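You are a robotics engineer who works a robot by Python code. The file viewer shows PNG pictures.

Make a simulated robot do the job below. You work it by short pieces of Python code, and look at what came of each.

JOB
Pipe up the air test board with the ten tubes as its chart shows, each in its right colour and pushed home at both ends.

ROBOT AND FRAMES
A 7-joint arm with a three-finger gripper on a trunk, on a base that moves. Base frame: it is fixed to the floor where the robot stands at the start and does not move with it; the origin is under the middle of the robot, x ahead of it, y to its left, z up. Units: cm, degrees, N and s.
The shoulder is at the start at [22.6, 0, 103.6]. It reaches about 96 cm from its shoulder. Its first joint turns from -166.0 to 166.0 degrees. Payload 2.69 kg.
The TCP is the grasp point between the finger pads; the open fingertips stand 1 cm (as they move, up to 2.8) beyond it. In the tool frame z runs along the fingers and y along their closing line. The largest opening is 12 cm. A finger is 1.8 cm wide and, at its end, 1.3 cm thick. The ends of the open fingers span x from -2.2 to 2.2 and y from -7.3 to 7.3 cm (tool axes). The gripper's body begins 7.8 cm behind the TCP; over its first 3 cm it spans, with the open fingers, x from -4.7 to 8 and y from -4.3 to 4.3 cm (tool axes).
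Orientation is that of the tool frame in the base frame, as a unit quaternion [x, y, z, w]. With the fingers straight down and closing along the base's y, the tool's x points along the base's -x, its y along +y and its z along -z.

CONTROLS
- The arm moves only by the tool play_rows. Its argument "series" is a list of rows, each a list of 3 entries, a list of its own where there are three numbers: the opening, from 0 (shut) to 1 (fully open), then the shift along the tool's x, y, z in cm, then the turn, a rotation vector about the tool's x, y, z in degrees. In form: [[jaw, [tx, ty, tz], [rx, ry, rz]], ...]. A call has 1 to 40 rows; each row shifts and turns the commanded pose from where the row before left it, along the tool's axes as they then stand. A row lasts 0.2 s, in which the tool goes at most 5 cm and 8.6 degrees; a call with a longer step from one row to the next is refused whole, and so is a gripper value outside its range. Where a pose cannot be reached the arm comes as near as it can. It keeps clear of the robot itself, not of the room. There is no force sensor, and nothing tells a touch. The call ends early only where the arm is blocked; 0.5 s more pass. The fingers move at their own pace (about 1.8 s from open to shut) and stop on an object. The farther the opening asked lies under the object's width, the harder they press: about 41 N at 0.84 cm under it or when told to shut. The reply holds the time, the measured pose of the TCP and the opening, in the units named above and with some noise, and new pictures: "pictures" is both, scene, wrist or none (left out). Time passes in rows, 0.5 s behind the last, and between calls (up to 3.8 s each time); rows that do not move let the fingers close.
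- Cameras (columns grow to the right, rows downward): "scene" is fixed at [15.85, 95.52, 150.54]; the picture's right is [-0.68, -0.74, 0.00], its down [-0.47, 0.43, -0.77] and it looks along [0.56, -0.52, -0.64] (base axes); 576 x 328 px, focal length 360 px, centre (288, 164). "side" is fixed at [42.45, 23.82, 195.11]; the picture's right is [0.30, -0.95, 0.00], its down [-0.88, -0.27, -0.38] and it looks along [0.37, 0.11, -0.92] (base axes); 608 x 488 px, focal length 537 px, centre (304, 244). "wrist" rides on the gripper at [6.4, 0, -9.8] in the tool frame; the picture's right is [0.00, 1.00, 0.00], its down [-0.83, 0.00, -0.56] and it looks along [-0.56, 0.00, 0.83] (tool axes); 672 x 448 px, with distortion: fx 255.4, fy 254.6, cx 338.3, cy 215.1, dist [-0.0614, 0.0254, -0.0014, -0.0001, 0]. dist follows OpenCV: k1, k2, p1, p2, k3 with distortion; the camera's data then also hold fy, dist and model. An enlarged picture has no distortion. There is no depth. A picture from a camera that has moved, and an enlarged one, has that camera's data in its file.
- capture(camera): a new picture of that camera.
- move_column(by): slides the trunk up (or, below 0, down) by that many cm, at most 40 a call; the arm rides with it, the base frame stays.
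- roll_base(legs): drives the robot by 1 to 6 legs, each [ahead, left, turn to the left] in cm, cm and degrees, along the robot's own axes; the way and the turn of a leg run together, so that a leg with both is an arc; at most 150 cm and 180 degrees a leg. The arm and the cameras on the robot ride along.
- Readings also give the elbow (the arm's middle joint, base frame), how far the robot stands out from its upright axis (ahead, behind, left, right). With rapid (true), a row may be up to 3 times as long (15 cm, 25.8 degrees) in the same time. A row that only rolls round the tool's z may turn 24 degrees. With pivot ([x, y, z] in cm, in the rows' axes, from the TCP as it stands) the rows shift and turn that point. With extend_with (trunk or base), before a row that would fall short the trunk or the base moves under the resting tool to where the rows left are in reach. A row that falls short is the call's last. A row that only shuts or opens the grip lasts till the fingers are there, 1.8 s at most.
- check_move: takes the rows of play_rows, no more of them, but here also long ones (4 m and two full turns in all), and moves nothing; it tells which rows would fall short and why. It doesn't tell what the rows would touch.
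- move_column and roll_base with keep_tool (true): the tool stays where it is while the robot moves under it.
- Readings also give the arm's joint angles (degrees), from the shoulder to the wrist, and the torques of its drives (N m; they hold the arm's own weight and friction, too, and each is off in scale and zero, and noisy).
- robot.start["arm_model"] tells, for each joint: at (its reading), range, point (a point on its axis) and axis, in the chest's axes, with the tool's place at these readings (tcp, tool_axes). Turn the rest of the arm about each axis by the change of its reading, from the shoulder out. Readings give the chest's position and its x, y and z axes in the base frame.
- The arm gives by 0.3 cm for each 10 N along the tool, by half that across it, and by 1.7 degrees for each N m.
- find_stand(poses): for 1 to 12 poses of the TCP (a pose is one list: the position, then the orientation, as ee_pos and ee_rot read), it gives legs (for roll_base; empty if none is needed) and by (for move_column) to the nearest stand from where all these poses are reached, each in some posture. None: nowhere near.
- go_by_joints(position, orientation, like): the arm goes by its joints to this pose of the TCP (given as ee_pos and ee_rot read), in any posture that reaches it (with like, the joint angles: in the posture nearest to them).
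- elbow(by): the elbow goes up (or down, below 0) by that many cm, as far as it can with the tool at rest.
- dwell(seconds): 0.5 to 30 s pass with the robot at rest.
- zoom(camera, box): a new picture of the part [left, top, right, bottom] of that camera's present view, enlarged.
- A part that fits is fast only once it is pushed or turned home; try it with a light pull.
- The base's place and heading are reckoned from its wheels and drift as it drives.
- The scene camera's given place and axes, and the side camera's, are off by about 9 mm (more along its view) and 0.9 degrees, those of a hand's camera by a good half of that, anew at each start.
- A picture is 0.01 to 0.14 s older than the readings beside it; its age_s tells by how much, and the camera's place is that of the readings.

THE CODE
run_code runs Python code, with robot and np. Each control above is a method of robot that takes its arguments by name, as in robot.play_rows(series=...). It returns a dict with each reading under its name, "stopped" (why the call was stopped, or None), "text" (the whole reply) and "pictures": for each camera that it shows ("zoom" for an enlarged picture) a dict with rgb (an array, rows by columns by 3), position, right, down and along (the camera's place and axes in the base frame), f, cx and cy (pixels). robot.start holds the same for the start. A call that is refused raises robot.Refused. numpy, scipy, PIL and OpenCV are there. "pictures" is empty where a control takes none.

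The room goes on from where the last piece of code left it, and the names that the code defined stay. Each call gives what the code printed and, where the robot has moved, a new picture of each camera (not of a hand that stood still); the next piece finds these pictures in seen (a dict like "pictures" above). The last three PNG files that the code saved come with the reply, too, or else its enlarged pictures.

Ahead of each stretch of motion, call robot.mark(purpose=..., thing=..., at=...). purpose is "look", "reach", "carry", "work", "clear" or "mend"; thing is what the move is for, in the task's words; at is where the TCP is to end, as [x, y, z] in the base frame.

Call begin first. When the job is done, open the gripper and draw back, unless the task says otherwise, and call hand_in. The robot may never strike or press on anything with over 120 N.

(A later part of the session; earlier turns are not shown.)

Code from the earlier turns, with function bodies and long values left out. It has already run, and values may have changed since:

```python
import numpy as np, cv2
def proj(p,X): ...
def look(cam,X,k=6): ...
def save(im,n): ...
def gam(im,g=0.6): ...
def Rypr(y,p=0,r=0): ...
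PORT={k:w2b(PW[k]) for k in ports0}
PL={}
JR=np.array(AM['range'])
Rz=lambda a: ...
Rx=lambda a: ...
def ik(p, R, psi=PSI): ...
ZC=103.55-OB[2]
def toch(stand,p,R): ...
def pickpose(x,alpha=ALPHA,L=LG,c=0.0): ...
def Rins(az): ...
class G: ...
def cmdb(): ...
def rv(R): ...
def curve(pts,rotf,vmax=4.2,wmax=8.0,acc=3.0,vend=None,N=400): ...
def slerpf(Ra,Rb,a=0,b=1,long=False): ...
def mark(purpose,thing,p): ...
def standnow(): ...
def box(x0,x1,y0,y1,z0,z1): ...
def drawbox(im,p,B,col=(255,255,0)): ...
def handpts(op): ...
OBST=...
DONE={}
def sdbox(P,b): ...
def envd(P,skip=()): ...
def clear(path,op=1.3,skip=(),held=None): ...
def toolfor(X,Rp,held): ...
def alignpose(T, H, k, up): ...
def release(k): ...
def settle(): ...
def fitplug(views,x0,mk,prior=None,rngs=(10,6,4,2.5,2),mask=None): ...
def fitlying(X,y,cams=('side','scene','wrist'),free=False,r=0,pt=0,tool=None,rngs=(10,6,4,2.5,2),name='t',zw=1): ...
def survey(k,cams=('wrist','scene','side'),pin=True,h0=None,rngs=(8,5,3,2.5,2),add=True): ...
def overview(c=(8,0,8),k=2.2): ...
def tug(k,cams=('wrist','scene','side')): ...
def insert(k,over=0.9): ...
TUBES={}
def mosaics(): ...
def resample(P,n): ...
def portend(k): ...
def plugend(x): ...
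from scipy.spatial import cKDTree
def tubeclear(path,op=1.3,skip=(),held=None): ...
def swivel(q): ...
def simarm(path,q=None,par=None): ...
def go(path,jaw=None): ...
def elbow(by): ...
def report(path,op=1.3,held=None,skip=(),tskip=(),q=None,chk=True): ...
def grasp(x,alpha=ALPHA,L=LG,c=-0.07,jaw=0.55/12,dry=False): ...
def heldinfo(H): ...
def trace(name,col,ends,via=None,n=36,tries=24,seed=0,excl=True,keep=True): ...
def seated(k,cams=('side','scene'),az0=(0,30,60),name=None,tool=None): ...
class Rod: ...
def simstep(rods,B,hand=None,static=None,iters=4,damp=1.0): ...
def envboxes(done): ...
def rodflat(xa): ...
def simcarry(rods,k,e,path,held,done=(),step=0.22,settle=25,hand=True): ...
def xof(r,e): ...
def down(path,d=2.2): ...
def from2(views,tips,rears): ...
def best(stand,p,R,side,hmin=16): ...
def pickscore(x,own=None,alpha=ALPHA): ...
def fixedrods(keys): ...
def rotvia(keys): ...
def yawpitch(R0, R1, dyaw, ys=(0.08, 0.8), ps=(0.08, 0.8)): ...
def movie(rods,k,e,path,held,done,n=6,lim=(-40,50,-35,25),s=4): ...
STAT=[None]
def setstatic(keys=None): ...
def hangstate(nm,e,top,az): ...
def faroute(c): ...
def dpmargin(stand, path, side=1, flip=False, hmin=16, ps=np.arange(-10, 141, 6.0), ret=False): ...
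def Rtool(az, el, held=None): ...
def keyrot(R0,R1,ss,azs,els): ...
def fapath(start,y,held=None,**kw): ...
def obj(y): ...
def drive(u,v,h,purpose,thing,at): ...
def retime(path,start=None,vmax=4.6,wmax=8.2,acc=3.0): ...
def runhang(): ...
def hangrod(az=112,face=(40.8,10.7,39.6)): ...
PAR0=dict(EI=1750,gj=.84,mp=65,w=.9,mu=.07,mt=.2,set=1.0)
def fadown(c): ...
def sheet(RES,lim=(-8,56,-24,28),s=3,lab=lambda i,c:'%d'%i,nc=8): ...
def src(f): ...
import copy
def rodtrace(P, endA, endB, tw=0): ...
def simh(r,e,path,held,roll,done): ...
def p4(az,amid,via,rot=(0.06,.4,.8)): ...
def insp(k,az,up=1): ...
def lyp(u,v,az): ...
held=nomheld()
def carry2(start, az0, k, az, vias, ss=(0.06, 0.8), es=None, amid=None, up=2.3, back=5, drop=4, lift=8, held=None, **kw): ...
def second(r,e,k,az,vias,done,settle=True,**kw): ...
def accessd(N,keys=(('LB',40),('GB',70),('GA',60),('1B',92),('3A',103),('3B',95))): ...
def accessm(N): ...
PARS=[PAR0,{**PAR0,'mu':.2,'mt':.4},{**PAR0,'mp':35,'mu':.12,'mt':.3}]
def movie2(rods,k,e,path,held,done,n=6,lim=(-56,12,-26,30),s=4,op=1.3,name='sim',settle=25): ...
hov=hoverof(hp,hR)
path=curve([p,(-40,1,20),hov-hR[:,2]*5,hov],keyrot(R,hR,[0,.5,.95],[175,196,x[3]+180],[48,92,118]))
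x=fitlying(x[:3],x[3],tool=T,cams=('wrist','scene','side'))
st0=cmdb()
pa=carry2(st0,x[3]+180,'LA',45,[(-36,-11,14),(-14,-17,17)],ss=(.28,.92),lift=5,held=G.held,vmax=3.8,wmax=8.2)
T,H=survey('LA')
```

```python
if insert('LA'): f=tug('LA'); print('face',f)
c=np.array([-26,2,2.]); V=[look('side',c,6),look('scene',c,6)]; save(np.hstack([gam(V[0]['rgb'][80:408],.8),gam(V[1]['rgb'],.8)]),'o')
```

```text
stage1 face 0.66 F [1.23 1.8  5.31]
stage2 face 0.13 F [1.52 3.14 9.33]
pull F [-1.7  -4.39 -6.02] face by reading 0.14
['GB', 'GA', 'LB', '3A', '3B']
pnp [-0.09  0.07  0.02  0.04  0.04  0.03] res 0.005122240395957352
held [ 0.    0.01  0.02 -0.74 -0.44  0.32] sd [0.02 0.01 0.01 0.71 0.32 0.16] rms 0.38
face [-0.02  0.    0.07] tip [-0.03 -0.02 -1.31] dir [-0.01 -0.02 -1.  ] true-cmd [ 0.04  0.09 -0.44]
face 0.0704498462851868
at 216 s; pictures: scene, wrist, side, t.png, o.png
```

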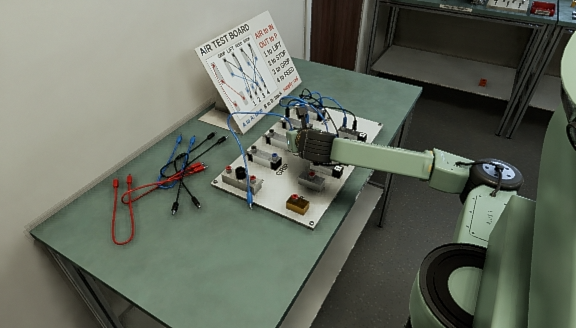

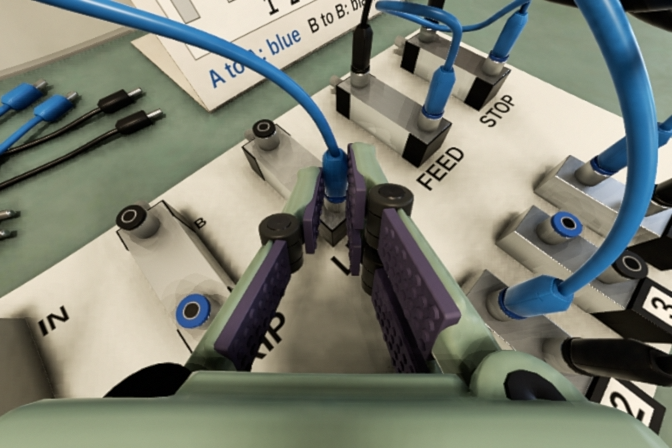

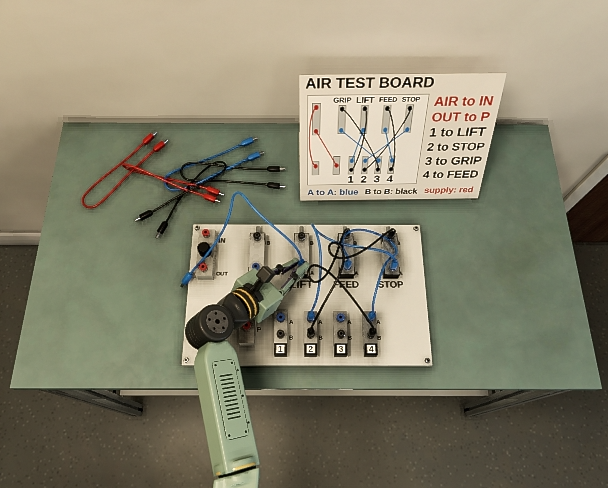

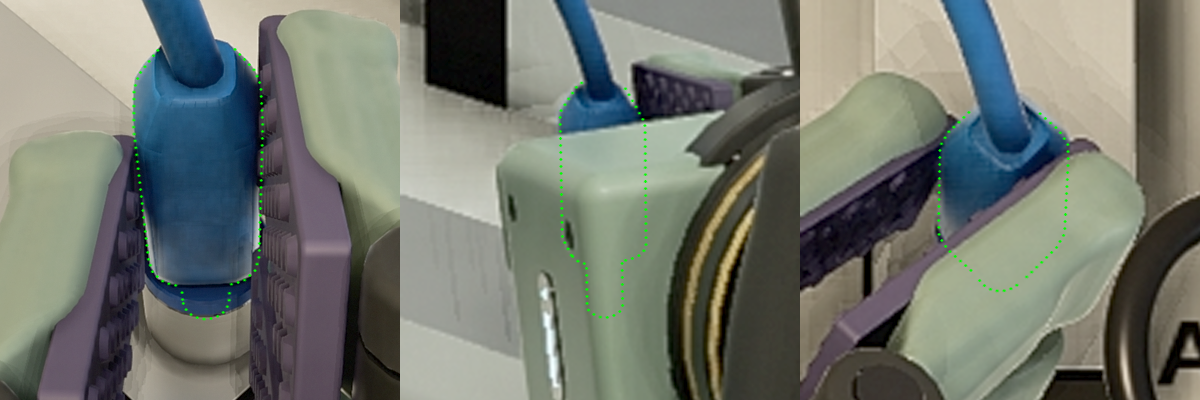

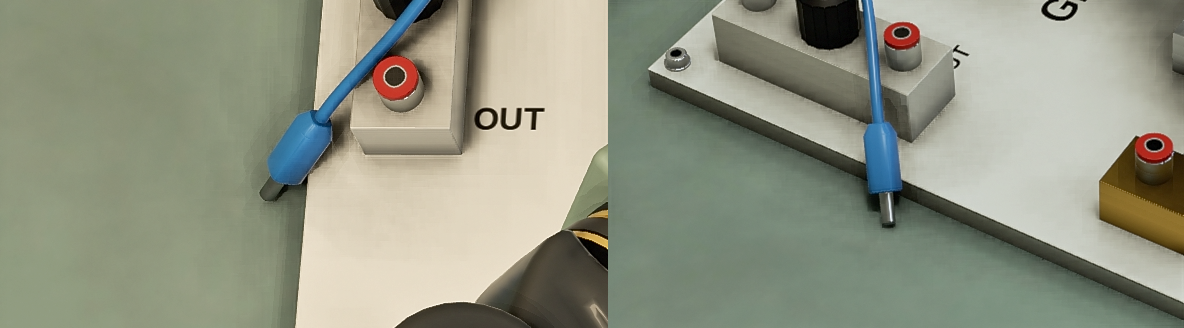

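```python
DONE['LA']='B1a'
x0=from2(V,[(268,194+80),(889-608,223)],[(320,117+80),(879-608,125)])
best_=None
for r_ in (-30,0,30):
    xx=fitlying(x0[:3],x0[3],cams=('side','scene'),free=True,pt=x0[4],r=r_,zw=.2,name='t%d'%r_)
    if best_ is None or fitplug.rms<best_[0]: best_=(fitplug.rms,xx)
x=best_[1]; print(x)
mosaics(); P=trace('B1','B',(portend('LA'),plugend(x)),via=[(-3,6.5,13),(-8,11,16),(-14,15,16),(-17,12,13),(-21,7,7.5)]); print(P.round(0)[::3])
for r_ in (x[5]-90,x[5],x[5]+90,0):
  for al in (28,):
    xx=x.copy(); xx[5]=r_; hp,hR=pickpose(xx,al); Pn=resample(P,80); Pn=Pn[np.linalg.norm(Pn-x[:3],axis=1)>7]
    print(round(r_),al,clear([(hp,hR)],2.7),clear([(hp,hR)],1.3),'own',cKDTree(Pn).query(handpts(2.7)@hR.T+hp)[0].min().round(1),'arm',best(standnow(),hp,hR,1),hR[:,2].round(2))
```

```text
len 4.28 [0.02 0.02 0.05 0.05] [ -26.91    2.03    1.04 -140.58   45.22    0.  ]
plug [ -26.94    2.01    1.08 -140.94   43.79  -67.6 ] hand off [0. 0. 0.] sd [0.01 0.01 0.01 0.24 0.35 1.5 ] rms 0.46
plug [ -26.94    2.01    1.08 -141.05   43.95   20.73] hand off [0. 0. 0.] sd [0.01 0.01 0.01 0.24 0.37 1.28] rms 0.44
plug [ -26.94    2.01    1.08 -141.01   43.9    21.37] hand off [0. 0. 0.] sd [0.01 0.01 0.01 0.24 0.36 1.34] rms 0.43
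[ -26.94    2.01    1.08 -141.01   43.9    21.37]
B1 cost [1.3] top [-12.39  14.36  17.24]
[[ -1.   4.   9.]
 [ -2.   5.  12.]
 [ -4.   7.  14.]
 [ -7.   9.  16.]
 [-10.  12.  17.]
 [-12.  14.  17.]
 [-15.  16.  16.]
 [-16.  14.  13.]
 [-17.  12.  11.]
 [-19.   9.   9.]
 [-21.   7.   7.]
 [-24.   5.   5.]]
-69 28 [(-0.91, 'table')] [(-0.72, 'reg')] own 3.8 arm 26 [-0.61  0.57 -0.56]
21 28 [(0.35, 'reg')] [(0.36, 'reg')] own 4.0 arm 17 [ 0.38 -0.1  -0.92]
111 28 [(-1.5, 'table')] [(-1.5, 'table')] own 4.0 arm -99 [ 0.08 -0.99 -0.09]
0 28 [(0.05, 'reg')] [(-0.0, 'reg')] own 4.0 arm 25 [ 0.21  0.17 -0.96]
at 216 s; pictures: t-30.png, t0.png, t30.png
```

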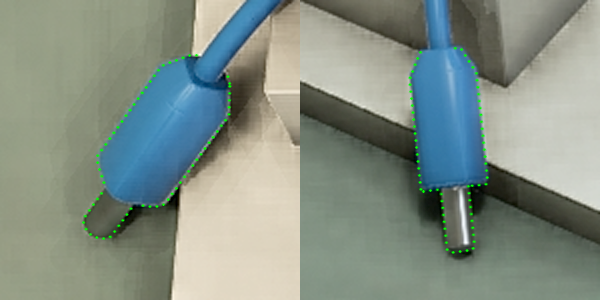

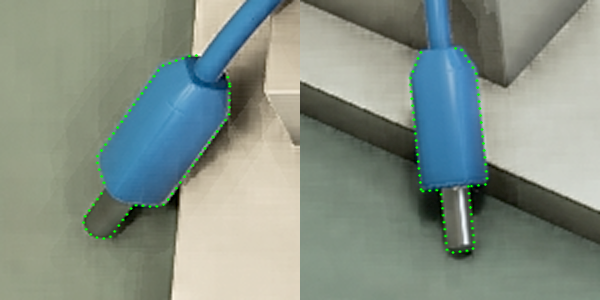

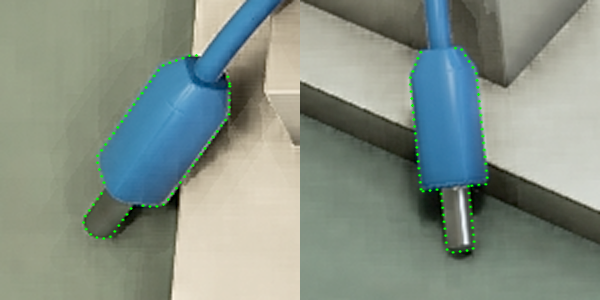

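```python
print(OBST['reg'],OBST['board'])
for r_ in (21,28,35):
    for L_,c_ in ((1.85,-.07),(1.7,-.07),(1.7,0.1),(1.6,.1)):
        xx=x.copy(); xx[5]=r_; hp,hR=pickpose(xx,28,L_,c_); H_=handpts(2.5)@hR.T+hp
        print(r_,L_,c_,[(k,round(float(sdbox(H_,OBST[k]).min()),2)) for k in ('reg','board','table')],envd(H_,('reg','board','table')),'closed',clear([(hp,hR)],1.3))
hp,hR=pickpose(x,28,1.75,0); ims=[]
for v in V:
    im=gam(v['rgb'],.8).copy(); im=drawbox(im,v,box(*OBST['reg'])) if False else im
    Hh=handpts(2.7); Hh=Hh[Hh[:,2]>0.5]
    for q in proj(v,Hh@hR.T+hp): cv2.circle(im,tuple(q.astype(int)),1,(255,0,255),-1)
    b=OBST['reg']
    for X in [(u,w_,h) for u in b[:2] for w_ in b[2:4] for h in b[4:]]: cv2.circle(im,tuple(proj(v,np.array(X))[0].astype(int)),3,(255,255,0),-1)
    ims.append(im)
save(np.hstack([ims[0][80:408],ims[1]]),'o')
```

```text
(-24, -20.4, 2.5, 13.5, 1, 4.3) (-26, 26, -16, 16, 0, 1.2)
21 1.85 -0.07 [('reg', 0.27), ('board', 0.83), ('table', 1.12)] (1.78, 'OUT') closed [(0.31, 'reg')]
21 1.7 -0.07 [('reg', 0.38), ('board', 0.79), ('table', 1.01)] (1.89, 'OUT') closed [(0.39, 'reg')]
21 1.7 0.1 [('reg', 0.5), ('board', 0.95), ('table', 1.13)] (2.0, 'OUT') closed [(0.52, 'reg')]
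21 1.6 0.1 [('reg', 0.57), ('board', 0.93), ('table', 1.06)] (2.07, 'OUT') closed [(0.58, 'reg')]
28 1.85 -0.07 [('reg', 0.39), ('board', 0.61), ('table', 0.89)] (1.9, 'OUT') closed [(0.38, 'reg')]
28 1.7 -0.07 [('reg', 0.5), ('board', 0.6), ('table', 0.79)] (2.01, 'OUT') closed [(0.48, 'reg')]
28 1.7 0.1 [('reg', 0.61), ('board', 0.77), ('table', 0.9)] (2.11, 'OUT') closed [(0.6, 'reg')]
28 1.6 0.1 [('reg', 0.68), ('board', 0.77), ('table', 0.83)] (2.19, 'OUT') closed [(0.67, 'reg')]
35 1.85 -0.07 [('reg', 0.51), ('board', 0.35), ('table', 0.67)] (2.02, 'OUT') closed [(0.39, 'board')]
35 1.7 -0.07 [('reg', 0.62), ('board', 0.37), ('table', 0.57)] (2.13, 'OUT') closed [(0.37, 'board')]
35 1.7 0.1 [('reg', 0.73), ('board', 0.53), ('table', 0.67)] (2.23, 'OUT') closed [(0.54, 'board')]
35 1.6 0.1 [('reg', 0.8), ('board', 0.56), ('table', 0.6)] (2.3, 'OUT') closed [(0.55, 'board')]
at 216 s; pictures: o.png
```

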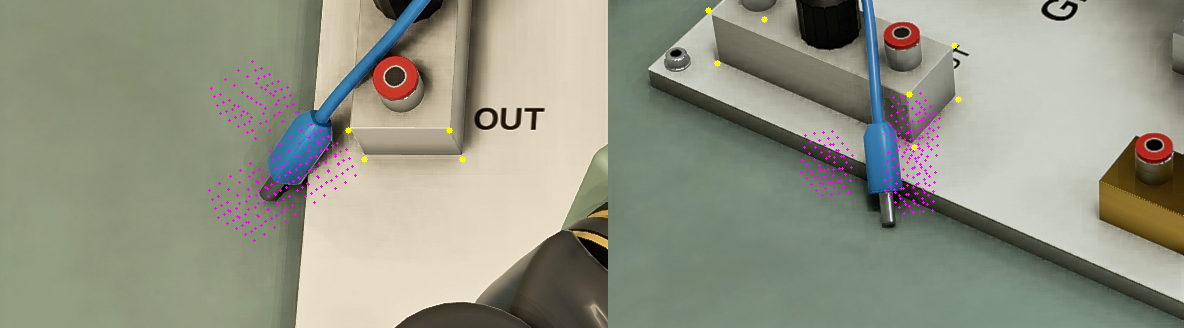

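```python
xg=x.copy(); xg[5]=25; hp,hR=pickpose(xg,28,1.75,0); hov=hp-hR[:,2]*2.2+Rypr(*xg[3:6])[:,2]*0.8; p,R=cmdb()
path=curve([p,p-R[:,2]*4+[0,0,.5],p-R[:,2]*11+[0,0,3],(-24,-3,15),hov-hR[:,2]*4,hov],slerpf(R,hR,.15,.9),vmax=3.8)
qe=report(path,2.7); print(hov)
```

```text
rows 16 every row is in reach
 env 0.5LA 1.6LA 4.4 5.8 7.0 7.3 7.4 7.9 7.4 6.4 5.7 5.0 4.8 4.1 2.8 2.3
 tubes 1.1B1 1.8B1 4.2 5.7 7.3 9.5 10.4 9.5 8.5 7.6 6.5 5.6 5.0 4.3 2.7 2.2
 arm to tubes 16.7 env (10.5, 'AIR') margin 1.0 q end [ 56.  97. -87.  92. -98. 114.  98.] elbow 26
 arm to tubes 16.7 env (10.5, 'AIR') margin 0.0 q end [ 56.  96. -86.  92. -99. 115.  98.] elbow 26
[-29.32   3.13   7.03]
at 216 s; pictures: scene, wrist, side
```

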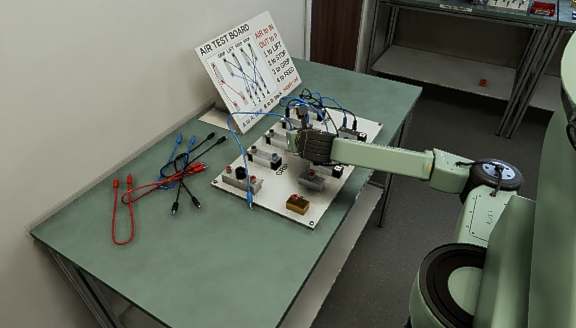

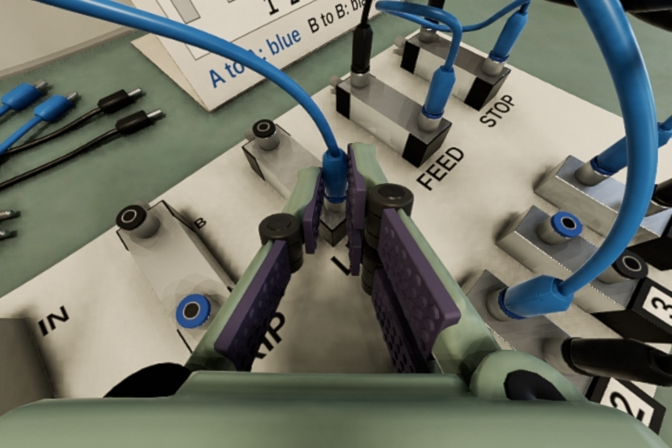

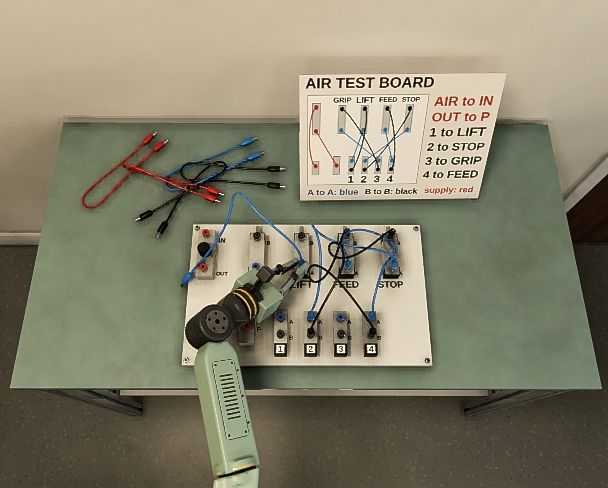

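```python
def qwith(by,pose_=None,q0=None):
    q0=np.array(G.last['joint angles']) if q0 is None else q0; p_,R_=pose_ or cmdb(); Q,ps,E=ik(*toch(standnow(),p_,R_),np.arange(-20,150,1.))
    h0=swivel(q0)[1]; c=np.abs(E[:,2]+ZC-h0-by)*5+np.abs(Q-q0).sum(1)*.1+1e3*((Q[:,5]*q0[5]<0)|(Q[:,1]*q0[1]<0)); return Q[c.argmin()]
def marg(path,q=None):
    for par in (np.array([0.3,0.3,0.3,0,-9.]),G.par):
        Q=simarm(path,q,par); print('   ',np.minimum(Q-JR[:,0],JR[:,1]-Q).min(0).round(0),'end',Q[-1].round(0),np.round(swivel(Q[-1])),'lowest elbow',min(round(swivel(q_)[1]) for q_ in Q))
    return Q[-1]
for by in (8,13):
    q=qwith(by); print(by,q.round(0)); marg(path+[(hp,hR)],q)
```

```text
8 [  96.   99.  -99.  112. -149.   57.   87.]
    [62.  9. 48. 21. 15.  9. 73.] end [ 57. 106. -99.  92. -89. 101.  98.] [72. 31.] lowest elbow 27
    [62. 20. 48. 21. 15.  2. 73.] end [ 58. 101. -95.  92. -94. 106.  98.] [78. 29.] lowest elbow 27
13 [  94.  108. -106.  112. -149.   52.   97.]
    [63.  2. 38. 21. 16. 18. 74.] end [  55.  115. -109.   92.  -80.   92.   98.] [59. 36.] lowest elbow 32
    [63. 12. 42. 21. 16.  9. 73.] end [  56.  110. -103.   92.  -86.   97.   98.] [67. 33.] lowest elbow 32
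at 216 s; pictures: none, as the robot has not moved
```

```python
release('LA'); G.thing='blue tube, plug for valve 1 A'; mark('reach',G.thing,hov); elbow(10); go(path)
T=settle(); x=fitlying(x[:3],x[3],tool=T,cams=('wrist','scene'),free=True,pt=x[4],r=x[5],zw=.2); save(seated('LA'),'s')
```

```text
t 218.0 tcp [-3.23  2.44  8.56] err [-0.06  0.17 -0.03] [ 0.05  0.15 -0.03] open 2.71 q [  96.  101. -101.  112. -149.   56.   90.] tau [ 0.15 15.58  8.69 -0.43 -1.22  0.15 -0.24] stop None
swivel, elbow h [75. 28.]
t 221.6 tcp [-29.38   3.36   6.93] err [-0.06  0.23 -0.11] [-0.08  0.01  0.03] open 2.71 q [ 55. 107. -98.  91. -87. 103.  99.] tau [ 0.63 17.28  7.09 -0.56 -0.42  0.83 -0.19] stop None
swivel, elbow h [72. 32.]
pnp [-0.02  0.08 -0.02  0.02 -0.02  0.11] res 0.006080082536825693
plug [ -26.94    2.02    1.2  -140.53   43.9    25.46] hand off [-0.01  0.02  0.  ] sd [0.03 0.02 0.04 0.28 0.35 0.9 ] rms 0.38
LA face 0.11 az 47 rms 0.28
at 222 s; pictures: scene, wrist, side, t.png, s.png
```

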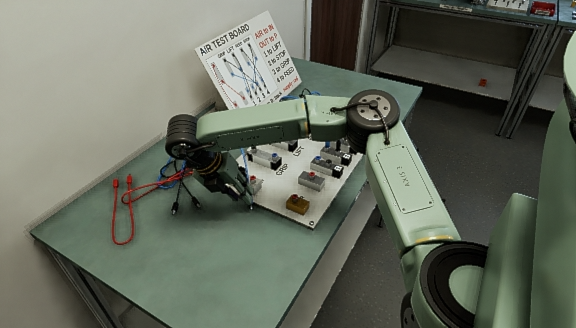

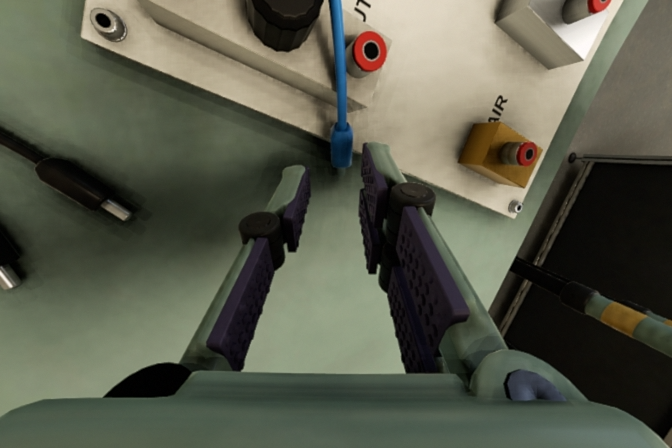

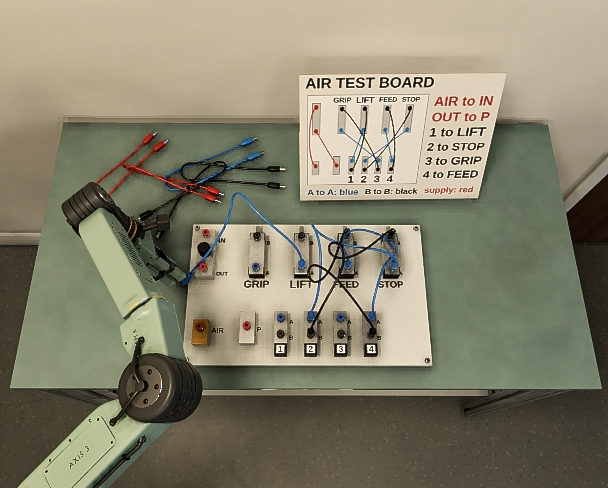

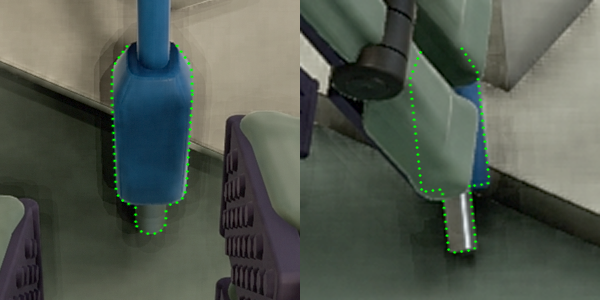

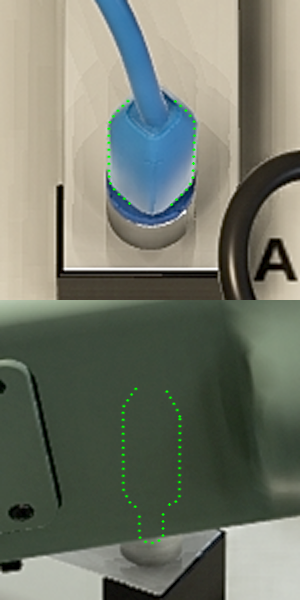

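```python
pth=grasp(x,L=1.75,c=0.0,dry=True); print(clear(pth,2.7)); marg(pth)
if min(e[0] for e in clear(pth,2.7))>0.25: grasp(x,L=1.75,c=0.0)
```

```text
[(2.08, 'reg'), (1.57, 'reg'), (1.02, 'reg'), (0.71, 'reg'), (0.63, 'reg')]
    [107.  16.  47.  54.  75.  13.  73.] end [  57.  106. -100.   93.  -89.  101.   98.] [72. 31.] lowest elbow 31
    [107.  17.  47.  54.  76.  12.  73.] end [  57.  107. -100.   93.  -88.  100.   98.] [71. 32.] lowest elbow 32
t 224.5 tcp [-28.03   2.88   5.07] err [-0.2   0.25  0.03] [-0.29  0.   -0.11] open 1.27 q [  57.  106. -100.   92.  -89.  101.   98.] tau [-0.04 16.78  7.17 -0.5  -0.43  0.9  -0.13] stop None
at 225 s; pictures: scene, wrist, side, g.png
```

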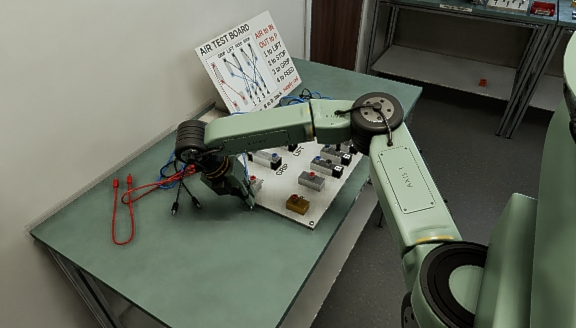

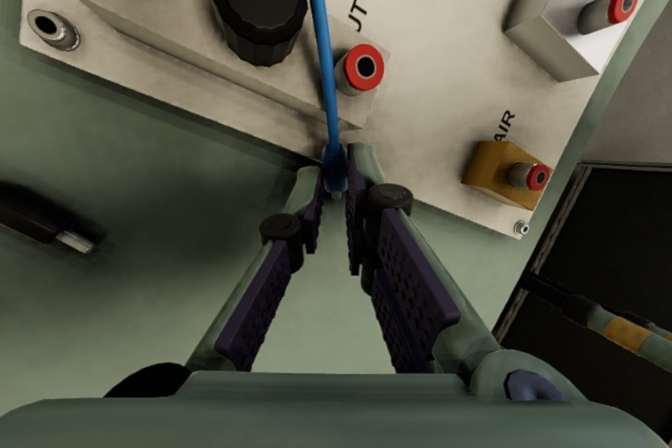

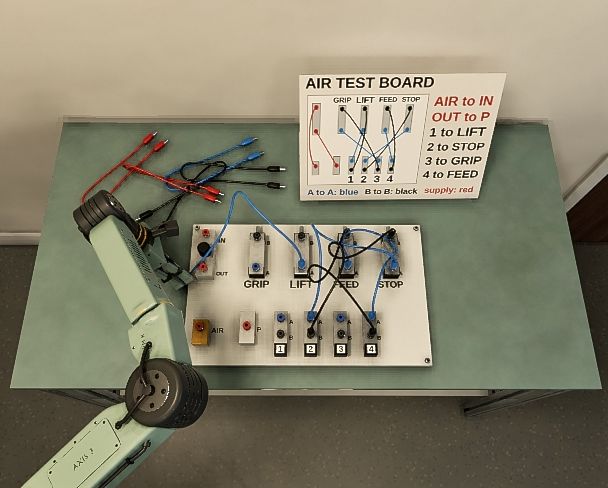

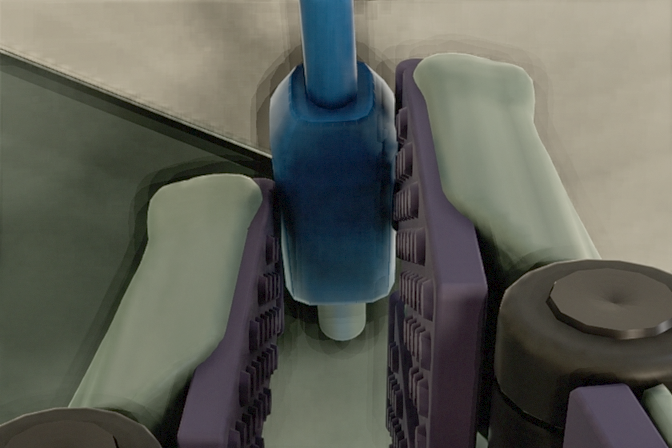

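```python
xB1b=x.copy(); setstatic(['B3','K2','K1','B2'])
def hyps(P,fixed_end,k,az,x,n=60):
    # P runs from the port to the loose plug
    out=[]; B=envboxes(DONE); t=cKDTree(resample(P,200))
    for roll in (0,90,180,270):
        for tw in (-1,0,1):
            F=(PORT[k],Rins(az)); Lo=(x[:3],Rypr(*x[3:])@Rx(roll))
            r,a=rodtrace(P,F,Lo,tw) if fixed_end=='a' else rodtrace(P[::-1],Lo,F,tw)
            if abs(a)>300: continue
            for i in range(n): simstep([r],B,static=STAT[0],iters=4)
            d=t.query(r.nodes()[1:-1])[0]; lo='b' if fixed_end=='a' else 'a'
            r2=copy.deepcopy(r); r2.fix.pop(lo)
            for i in range(n): simstep([r2],B,static=STAT[0],iters=4)
            X2,R2=r2.plug(lo); dr=rv(Lo[1].T@R2)
            print('roll',roll,'tw',round(a),'dist',d.mean().round(2),d.max().round(2),'freed: moves',(X2-x[:3]).round(1),dr.round(0)); out.append((d.mean(),roll,a,r))
    return sorted(out,key=lambda o:o[0])
HY=hyps(TUBES['B1'],'a','LA',45,x)
```

```text
roll 0 tw 43 dist 0.4 0.86 freed: moves [-0.1  0.3 -0.2] [ 2. -5.  0.]
roll 90 tw -227 dist 7.7 17.22 freed: moves [ 0.1  2.6 -0.4] [ 96. -24.  67.]
roll 90 tw 133 dist 2.55 6.14 freed: moves [-0.3  1.  -0.2] [-51. -10.   2.]
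roll 180 tw -137 dist 7.13 16.7 freed: moves [ 0.1  0.9 -0.4] [14. 26. 53.]
roll 180 tw 223 dist 3.57 8.72 freed: moves [-0.3  0.5 -0.2] [-169.   -8.   11.]
roll 270 tw -47 dist 2.63 6.34 freed: moves [-0.   0.3 -0.2] [92. -4. -4.]
at 225 s; pictures: none, as the robot has not moved
```

```python
rB1=HY[0][3]; st0=cmdb(); X,Rp=rB1.plug('b'); hd=(st0[1].T@(X-st0[0]),st0[1].T@Rp)
def carry3(start,k,az,vias,rot=(.1,.8),up=2.3,back=5,drop=4,first=None,held=None,**kw):
    p,R=start; gp,gR=toolfor(PORT[k]+[0,0,up],Rins(az),held or G.held); a=Rz(az)[:,0]; f=p+[0,0,6] if first is None else p+first
    return curve([p,f,*[np.array(v,float) for v in vias],gp-a*back+[0,0,drop],gp+[0,0,1],gp],slerpf(R,gR,*rot),**{**dict(vmax=3.4,wmax=7.9),**kw})
def runs(r0,e,pa,hd,done,n=50):
    r=copy.deepcopy(r0); simcarry([r],0,e,[st0]+down(pa),hd,done); ra=copy.deepcopy(r); B=envboxes(done)
    for i in range(n): simstep([r],B,static=STAT[0],iters=4)
    return r,ra
OUT2=[]; first=-st0[1][:,2]*5+[-1,0,1]
for az,vias,kw in [(100,[(-24,-4,17),(-14,-10,16)],{}),(80,[(-24,-4,17),(-14,-10,16)],{}),(60,[(-24,-4,17)],{}),(115,[(-24,-4,17),(-12,-12,16)],{}),(100,[(-24,-4,24),(-6,-14,28)],dict(drop=8)),(105,[(-22,-8,20),(2,-18,22)],dict(drop=6))]:
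    pa=carry3(st0,'1A',az,vias,first=first,**kw); r,ra=runs(rB1,'b',pa,hd,DONE); N=r.nodes(); print(az,vias,len(pa),'top',N[N[:,2].argmax()].round(0),accessm(N)); OUT2.append((az,[r,ra],None))
sheet(OUT2,lim=(-32,22,-24,26),s=4,lab=lambda i,c:str(c),nc=6)
```

```text
100 [(-24, -4, 17), (-14, -10, 16)] 22 top [-1. -4. 28.] {'LB': [5, 4, 2], 'GB': [9, 9, 6], 'GA': [9, 8, 6], '1B': [3], '3A': [9]}
80 [(-24, -4, 17), (-14, -10, 16)] 20 top [-2. -3. 28.] {'LB': [5, 4, 2], 'GB': [9, 9, 6], 'GA': [9, 8, 6], '1B': [3], '3A': [9]}
60 [(-24, -4, 17)] 18 top [-3. -2. 28.] {'LB': [5, 4, 2], 'GB': [9, 9, 6], 'GA': [9, 8, 6], '1B': [3], '3A': [9]}
115 [(-24, -4, 17), (-12, -12, 16)] 24 top [-0. -4. 28.] {'LB': [5, 4, 2], 'GB': [9, 9, 7], 'GA': [9, 8, 6], '1B': [3], '3A': [9]}
100 [(-24, -4, 24), (-6, -14, 28)] 26 top [-1. -4. 28.] {'LB': [5, 4, 2], 'GB': [9, 9, 6], 'GA': [9, 8, 6], '1B': [3], '3A': [9]}
105 [(-22, -8, 20), (2, -18, 22)] 26 top [-1. -4. 28.] {'LB': [5, 4, 2], 'GB': [9, 9, 7], 'GA': [9, 8, 6], '1B': [3], '3A': [9]}
at 225 s; pictures: sim.png
```

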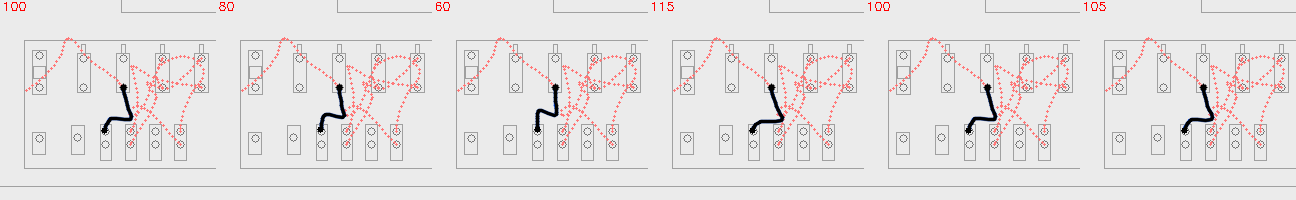

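```python
for az in (60,70,80,90,100,110):
    gp,gR=toolfor(PORT['1A'],Rins(az),G.held); print(az,clear([(gp,gR)],1.3,skip=('1A',)),clear([(gp,gR)],2.7,skip=('1A',)),tubeclear([(gp,gR)],2.7,skip=('B1',)),best(standnow(),gp,gR,1))
pa=carry3(st0,'1A',75,[(-24,-4,16),(-14,-10,15)],first=first); qe=report(pa,1.3,held=G.held,tskip=('B1',)); marg(pa)
```

```text
60 [(-0.27, '1B')] [(-0.3, '1B')] [(3.5, 'B3')] 16
70 [(-0.21, '1B')] [(-0.21, '1B')] [(3.3, 'B3')] 21
80 [(-0.21, '1B')] [(0.05, '1B')] [(3.3, 'B3')] 27
90 [(-0.02, '1B')] [(0.35, 'v-5')] [(3.0, 'K1')] 26
100 [(0.35, 'v-5')] [(0.39, 'v-5')] [(2.2, 'K1')] 26
110 [(0.35, 'v-5')] [(0.5, 'v-5')] [(1.3, 'K1')] 26
rows 20 would fall short: row 14 (row 14: the arm would meet the robot's body; short by 0.5 cm and 1.0 degrees; another posture of the arm reaches the last pose; with extend_with the robot looks for a place from which the rows are in reach)
 env 0.7reg 1.8reg 3.7 4.8 5.6 6.2 6.6 6.4 6.4 6.7 7.0 7.2 6.6 6.0 5.8 5.6 4.3 2.6 1.41A 0.91A
 tubes 25.2 25.9 26.5 25.6 24.0 22.5 21.2 19.9 18.7 17.6 16.4 15.3 14.2 13.1 11.7 9.3 6.3 4.9 4.2 4.1
 arm to tubes 20.8 env (17.8, 'table') margin 10.0 q end [ 126.   93.  -94.  123. -114.   26.   29.] elbow 24
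 arm to tubes 20.7 env (17.8, 'table') margin 8.0 q end [ 125.  103.  -99.  123. -120.   18.   40.] elbow 29
    [33. 10. 48. 10. 43. 11. 73.] end [ 126.   93.  -94.  123. -114.   26.   29.] [85. 24.] lowest elbow 24
    [33. 15. 48. 10. 42.  8. 73.] end [ 125.  103.  -99.  123. -120.   18.   40.] [75. 29.] lowest elbow 29
at 225 s; pictures: scene, wrist, side
```

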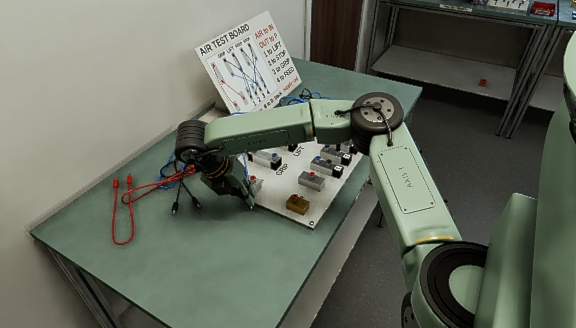

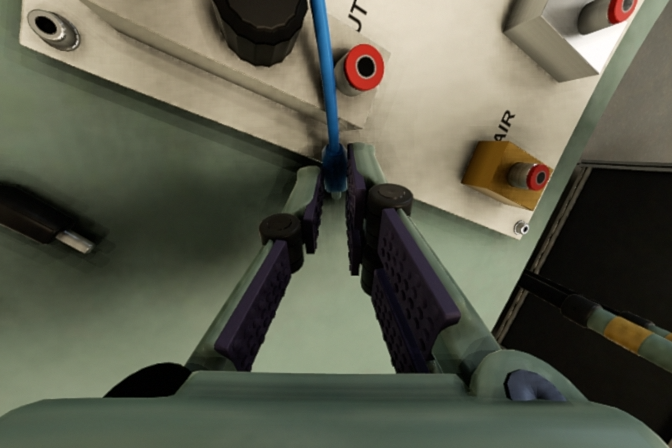

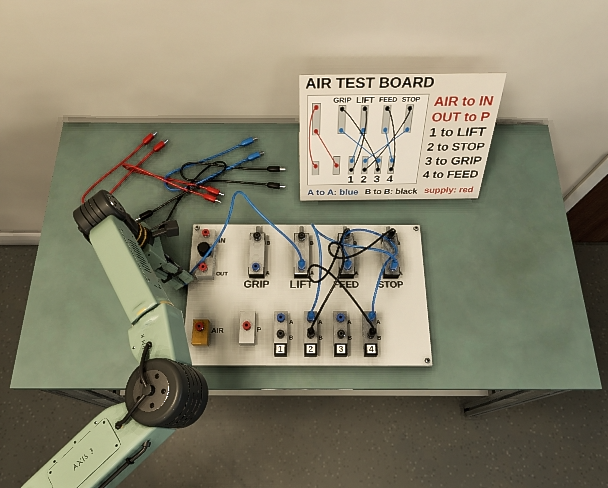

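```python
for vias,rot,kw in [([(-24,-2,16),(-13,-6,16)],(.1,.85),dict(back=3,drop=4)),([(-24,-2,16),(-13,-6,16)],(.25,.95),dict(back=3,drop=4)),([(-24,-4,16),(-12,-10,16)],(.1,.8),{})]:
    pa=carry3(st0,'1A',104,vias,first=first,rot=rot,**kw); print(vias,rot); qe=report(pa,1.3,held=G.held,tskip=('B1',)); marg(pa)
```

```text
[(-24, -2, 16), (-13, -6, 16)] (0.1, 0.85)
rows 22 every row is in reach
 env 0.7reg 1.8reg 3.7 4.7 5.1 5.5 6.0 6.6 7.1 7.7 8.4 8.3 7.8 7.5 7.3 7.1 6.7 6.4 5.0 2.9 1.41A 0.91A
 tubes 25.2 25.9 26.5 25.5 23.8 22.3 20.9 19.6 18.5 17.4 16.3 15.3 14.3 13.2 12.2 11.0 9.5 7.5 5.2 3.3 2.8 2.6
 arm to tubes 18.0 env (17.5, '2B') margin 10.0 q end [119.  72. -76. 100. -67.  56. -43.] elbow 12
 arm to tubes 18.0 env (17.5, '2B') margin 8.0 q end [120.  97. -97. 101. -30.  38. -65.] elbow 26
    [44. 10. 48. 22. 62. 11. 74.] end [119.  72. -76. 100. -67.  56. -43.] [112.  12.] lowest elbow 12
    [41. 15. 48. 22. 62.  8. 73.] end [120.  97. -97. 101. -30.  38. -65.] [80. 26.] lowest elbow 26
[(-24, -2, 16), (-13, -6, 16)] (0.25, 0.95)
rows 22 every row is in reach
 env 0.7reg 1.8reg 3.8 5.1 5.9 6.9 7.1 7.4 7.9 8.0 7.4 7.0 6.7 6.5 6.4 6.3 6.3 5.7 4.8 3.0 1.51A 0.91A
 tubes 25.2 25.9 26.4 25.0 22.2 20.1 18.4 16.9 15.7 14.5 13.4 12.5 11.6 10.7 9.9 9.2 8.4 6.8 5.0 3.3 2.8 2.6
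 arm to tubes 18.0 env (17.5, '2B') margin 9.0 q end [118.  72. -76. 100. -67.  57. -43.] elbow 11
 arm to tubes 18.0 env (17.5, '2B') margin 5.0 q end [120.  97. -97. 101. -31.  38. -65.] elbow 26
    [43. 10. 48. 25. 63.  9. 74.] end [118.  72. -76. 100. -67.  57. -43.] [113.  11.] lowest elbow 11
    [41. 15. 48. 25. 64.  5. 73.] end [120.  97. -97. 101. -31.  38. -65.] [80. 26.] lowest elbow 26
[(-24, -4, 16), (-12, -10, 16)] (0.1, 0.8)
rows 23 every row is in reach
 env 0.7reg 1.8reg 3.8 4.8 5.6 6.1 6.6 6.6 6.5 6.7 7.0 7.3 7.6 7.3 7.1 6.8 6.5 6.4 6.3 4.1 2.6 1.41A 0.91A
 tubes 25.2 25.9 26.5 25.6 24.1 22.7 21.5 20.4 19.3 18.4 17.4 16.5 15.6 14.7 13.8 12.9 11.6 9.7 7.2 4.3 3.2 2.8 2.6
 arm to tubes 18.0 env (17.5, '2B') margin 10.0 q end [119.  72. -76. 100. -67.  56. -43.] elbow 12
 arm to tubes 18.0 env (17.5, '2B') margin 8.0 q end [120.  96. -97. 101. -31.  38. -65.] elbow 25
    [41. 10. 48. 18. 62. 11. 73.] end [119.  72. -76. 100. -67.  56. -43.] [112.  12.] lowest elbow 12
    [38. 15. 48. 18. 62.  8. 73.] end [120.  96. -97. 101. -31.  38. -65.] [81. 25.] lowest elbow 25
at 225 s; pictures: scene, wrist, side
```

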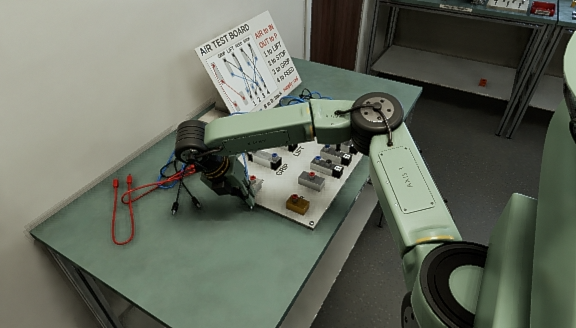

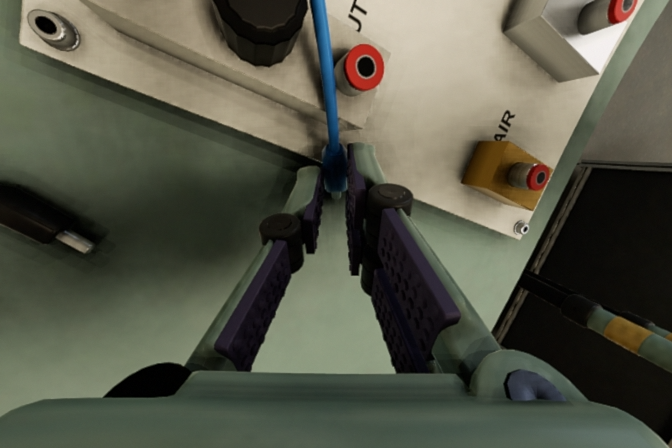

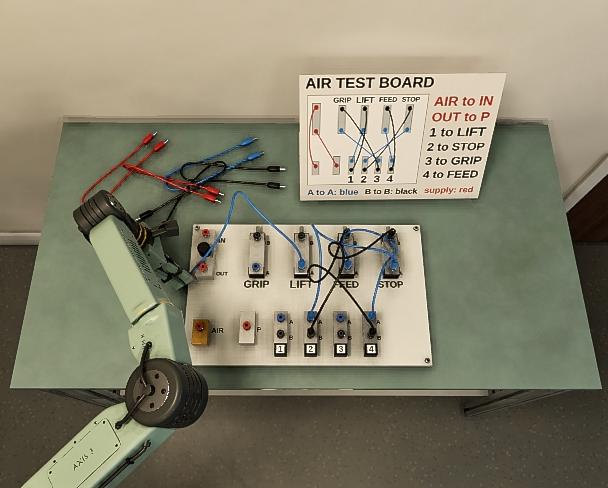

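```python
pa=carry3(st0,'1A',104,[(-24,-2,16),(-13,-6,16)],first=first,rot=(.1,.85),back=3,drop=4)
mark('carry',G.thing,pa[-1][0]); go(pa); T,H=survey('1A'); heldinfo(H); overview((-6,2,12),2.4)
al=alignpose(T,H,'1A',0); print('seated clearance',clear([al],1.3,skip=('1A',)))
```

```text
t 229.2 tcp [-4.87 -9.41  9.89] err [-0.04  0.16  0.06] [-0.05  0.06 -0.16] open 1.27 q [116.  67. -71. 100. -73.  62. -40.] tau [ 0.65 15.17  8.25  3.84  1.08 -1.32 -0.16] stop None
swivel, elbow h [120.   9.]
['IN', 'OUT', 'GB', 'GA', 'LB', 'AIR', 'P', '1B', '3A', '3B']
pnp [-0.04 -0.04 -0.08 -0.05 -0.02 -0.06] res 0.004431216418030618
held [ 0.04  0.03 -0.07 -0.81 -0.52  1.15] sd [0.01 0.   0.01 0.75 0.17 0.11] rms 0.42
face [-0.03  0.19  2.25] tip [-0.    0.18  0.87] dir [ 0.02 -0.01 -1.  ] true-cmd [-0.03  0.12 -0.01]
vs nominal: shift [-0.06  0.03 -0.07] rot [-0.81 -0.52  1.15]
  thumb corner [-1.81 -0.64  0.04]  rear finger inner [-1.35  0.65  0.28]  rear finger outer [-2.95  0.69 -0.55]  front finger inner [-0.61  0.62  0.67]
seated clearance [(0.36, 'v-5')]
at 229 s; pictures: scene, wrist, side, t.png, v1.png, v2.png
```

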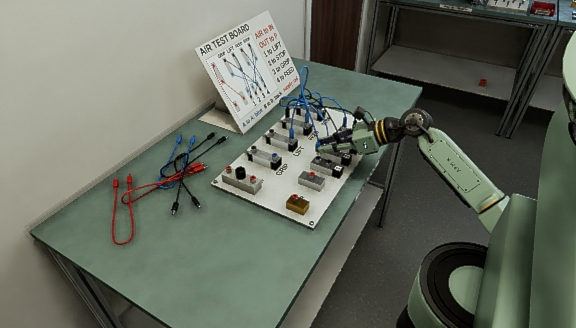

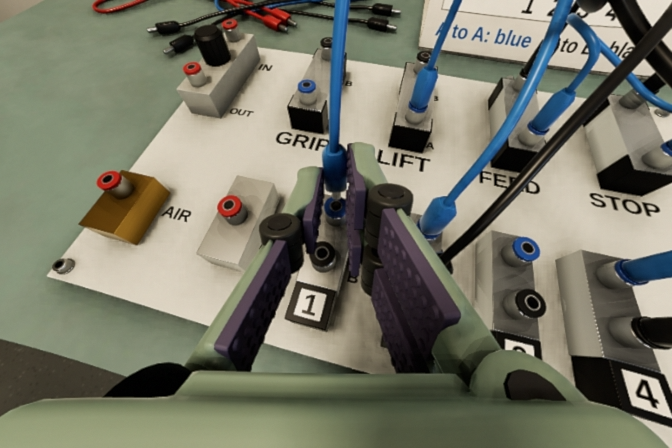

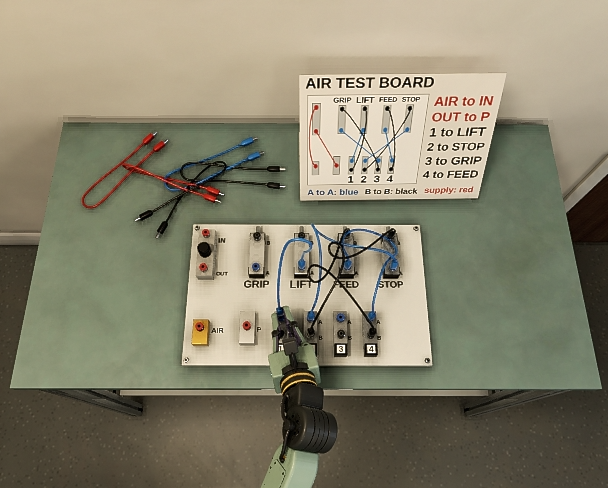

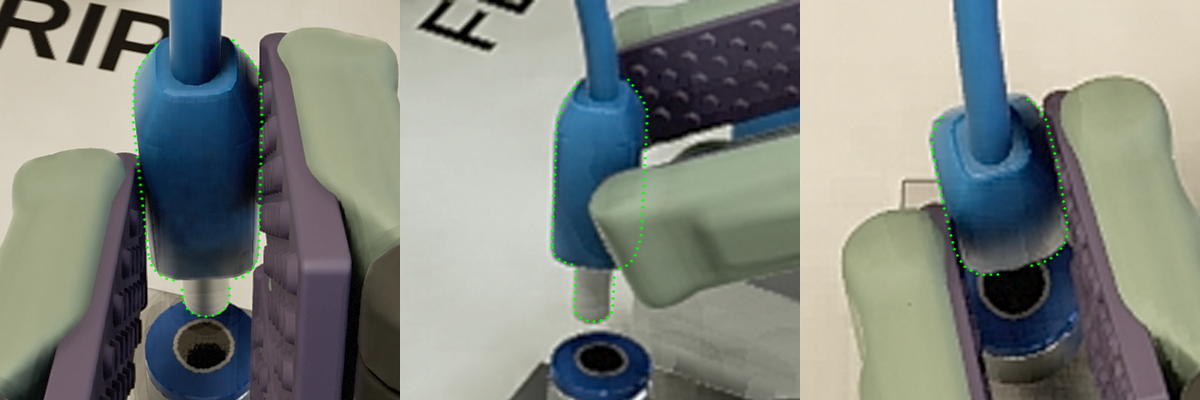

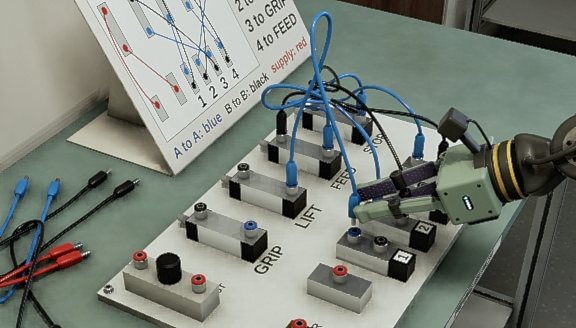

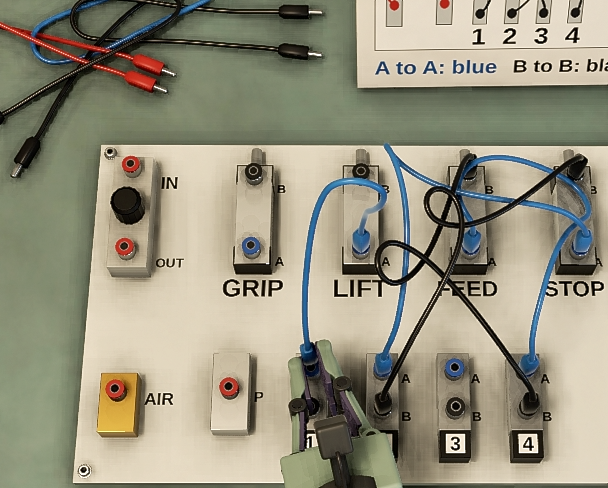

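```python
if insert('1A'): f=tug('1A'); print('face',f)
save(np.hstack([seated('LA',cams=('side','scene','wrist'),tool=G.T),seated('FA',cams=('side','scene','wrist'),tool=G.T)]),'s')
```

```text
stage1 face 0.57 F [-1.26  0.42  9.02]
stage2 face 0.14 F [ 1.62  3.02 17.69]
pull F [-0.51 -1.51 -2.85] face by reading 0.19
['OUT', 'GA', 'LB', 'AIR', 'P', '3A', '3B']
pnp [ 0.02 -0.01 -0.05 -0.03  0.01  0.01] res 0.0023840129730336355
held [-0.04  0.02 -0.   -0.99  0.52  0.42] sd [0.01 0.01 0.01 0.7  0.27 0.18] rms 0.37
face [ 0.   -0.03  0.05] tip [ 0.01 -0.02 -1.33] dir [ 0.01  0.01 -1.  ] true-cmd [-0.05  0.09 -0.29]
face 0.05166102219540036
LA face 0.02 az 46 rms 0.47
FA face -0.05 az 88 rms 0.59
at 234 s; pictures: scene, wrist, side, t.png, s.png
```

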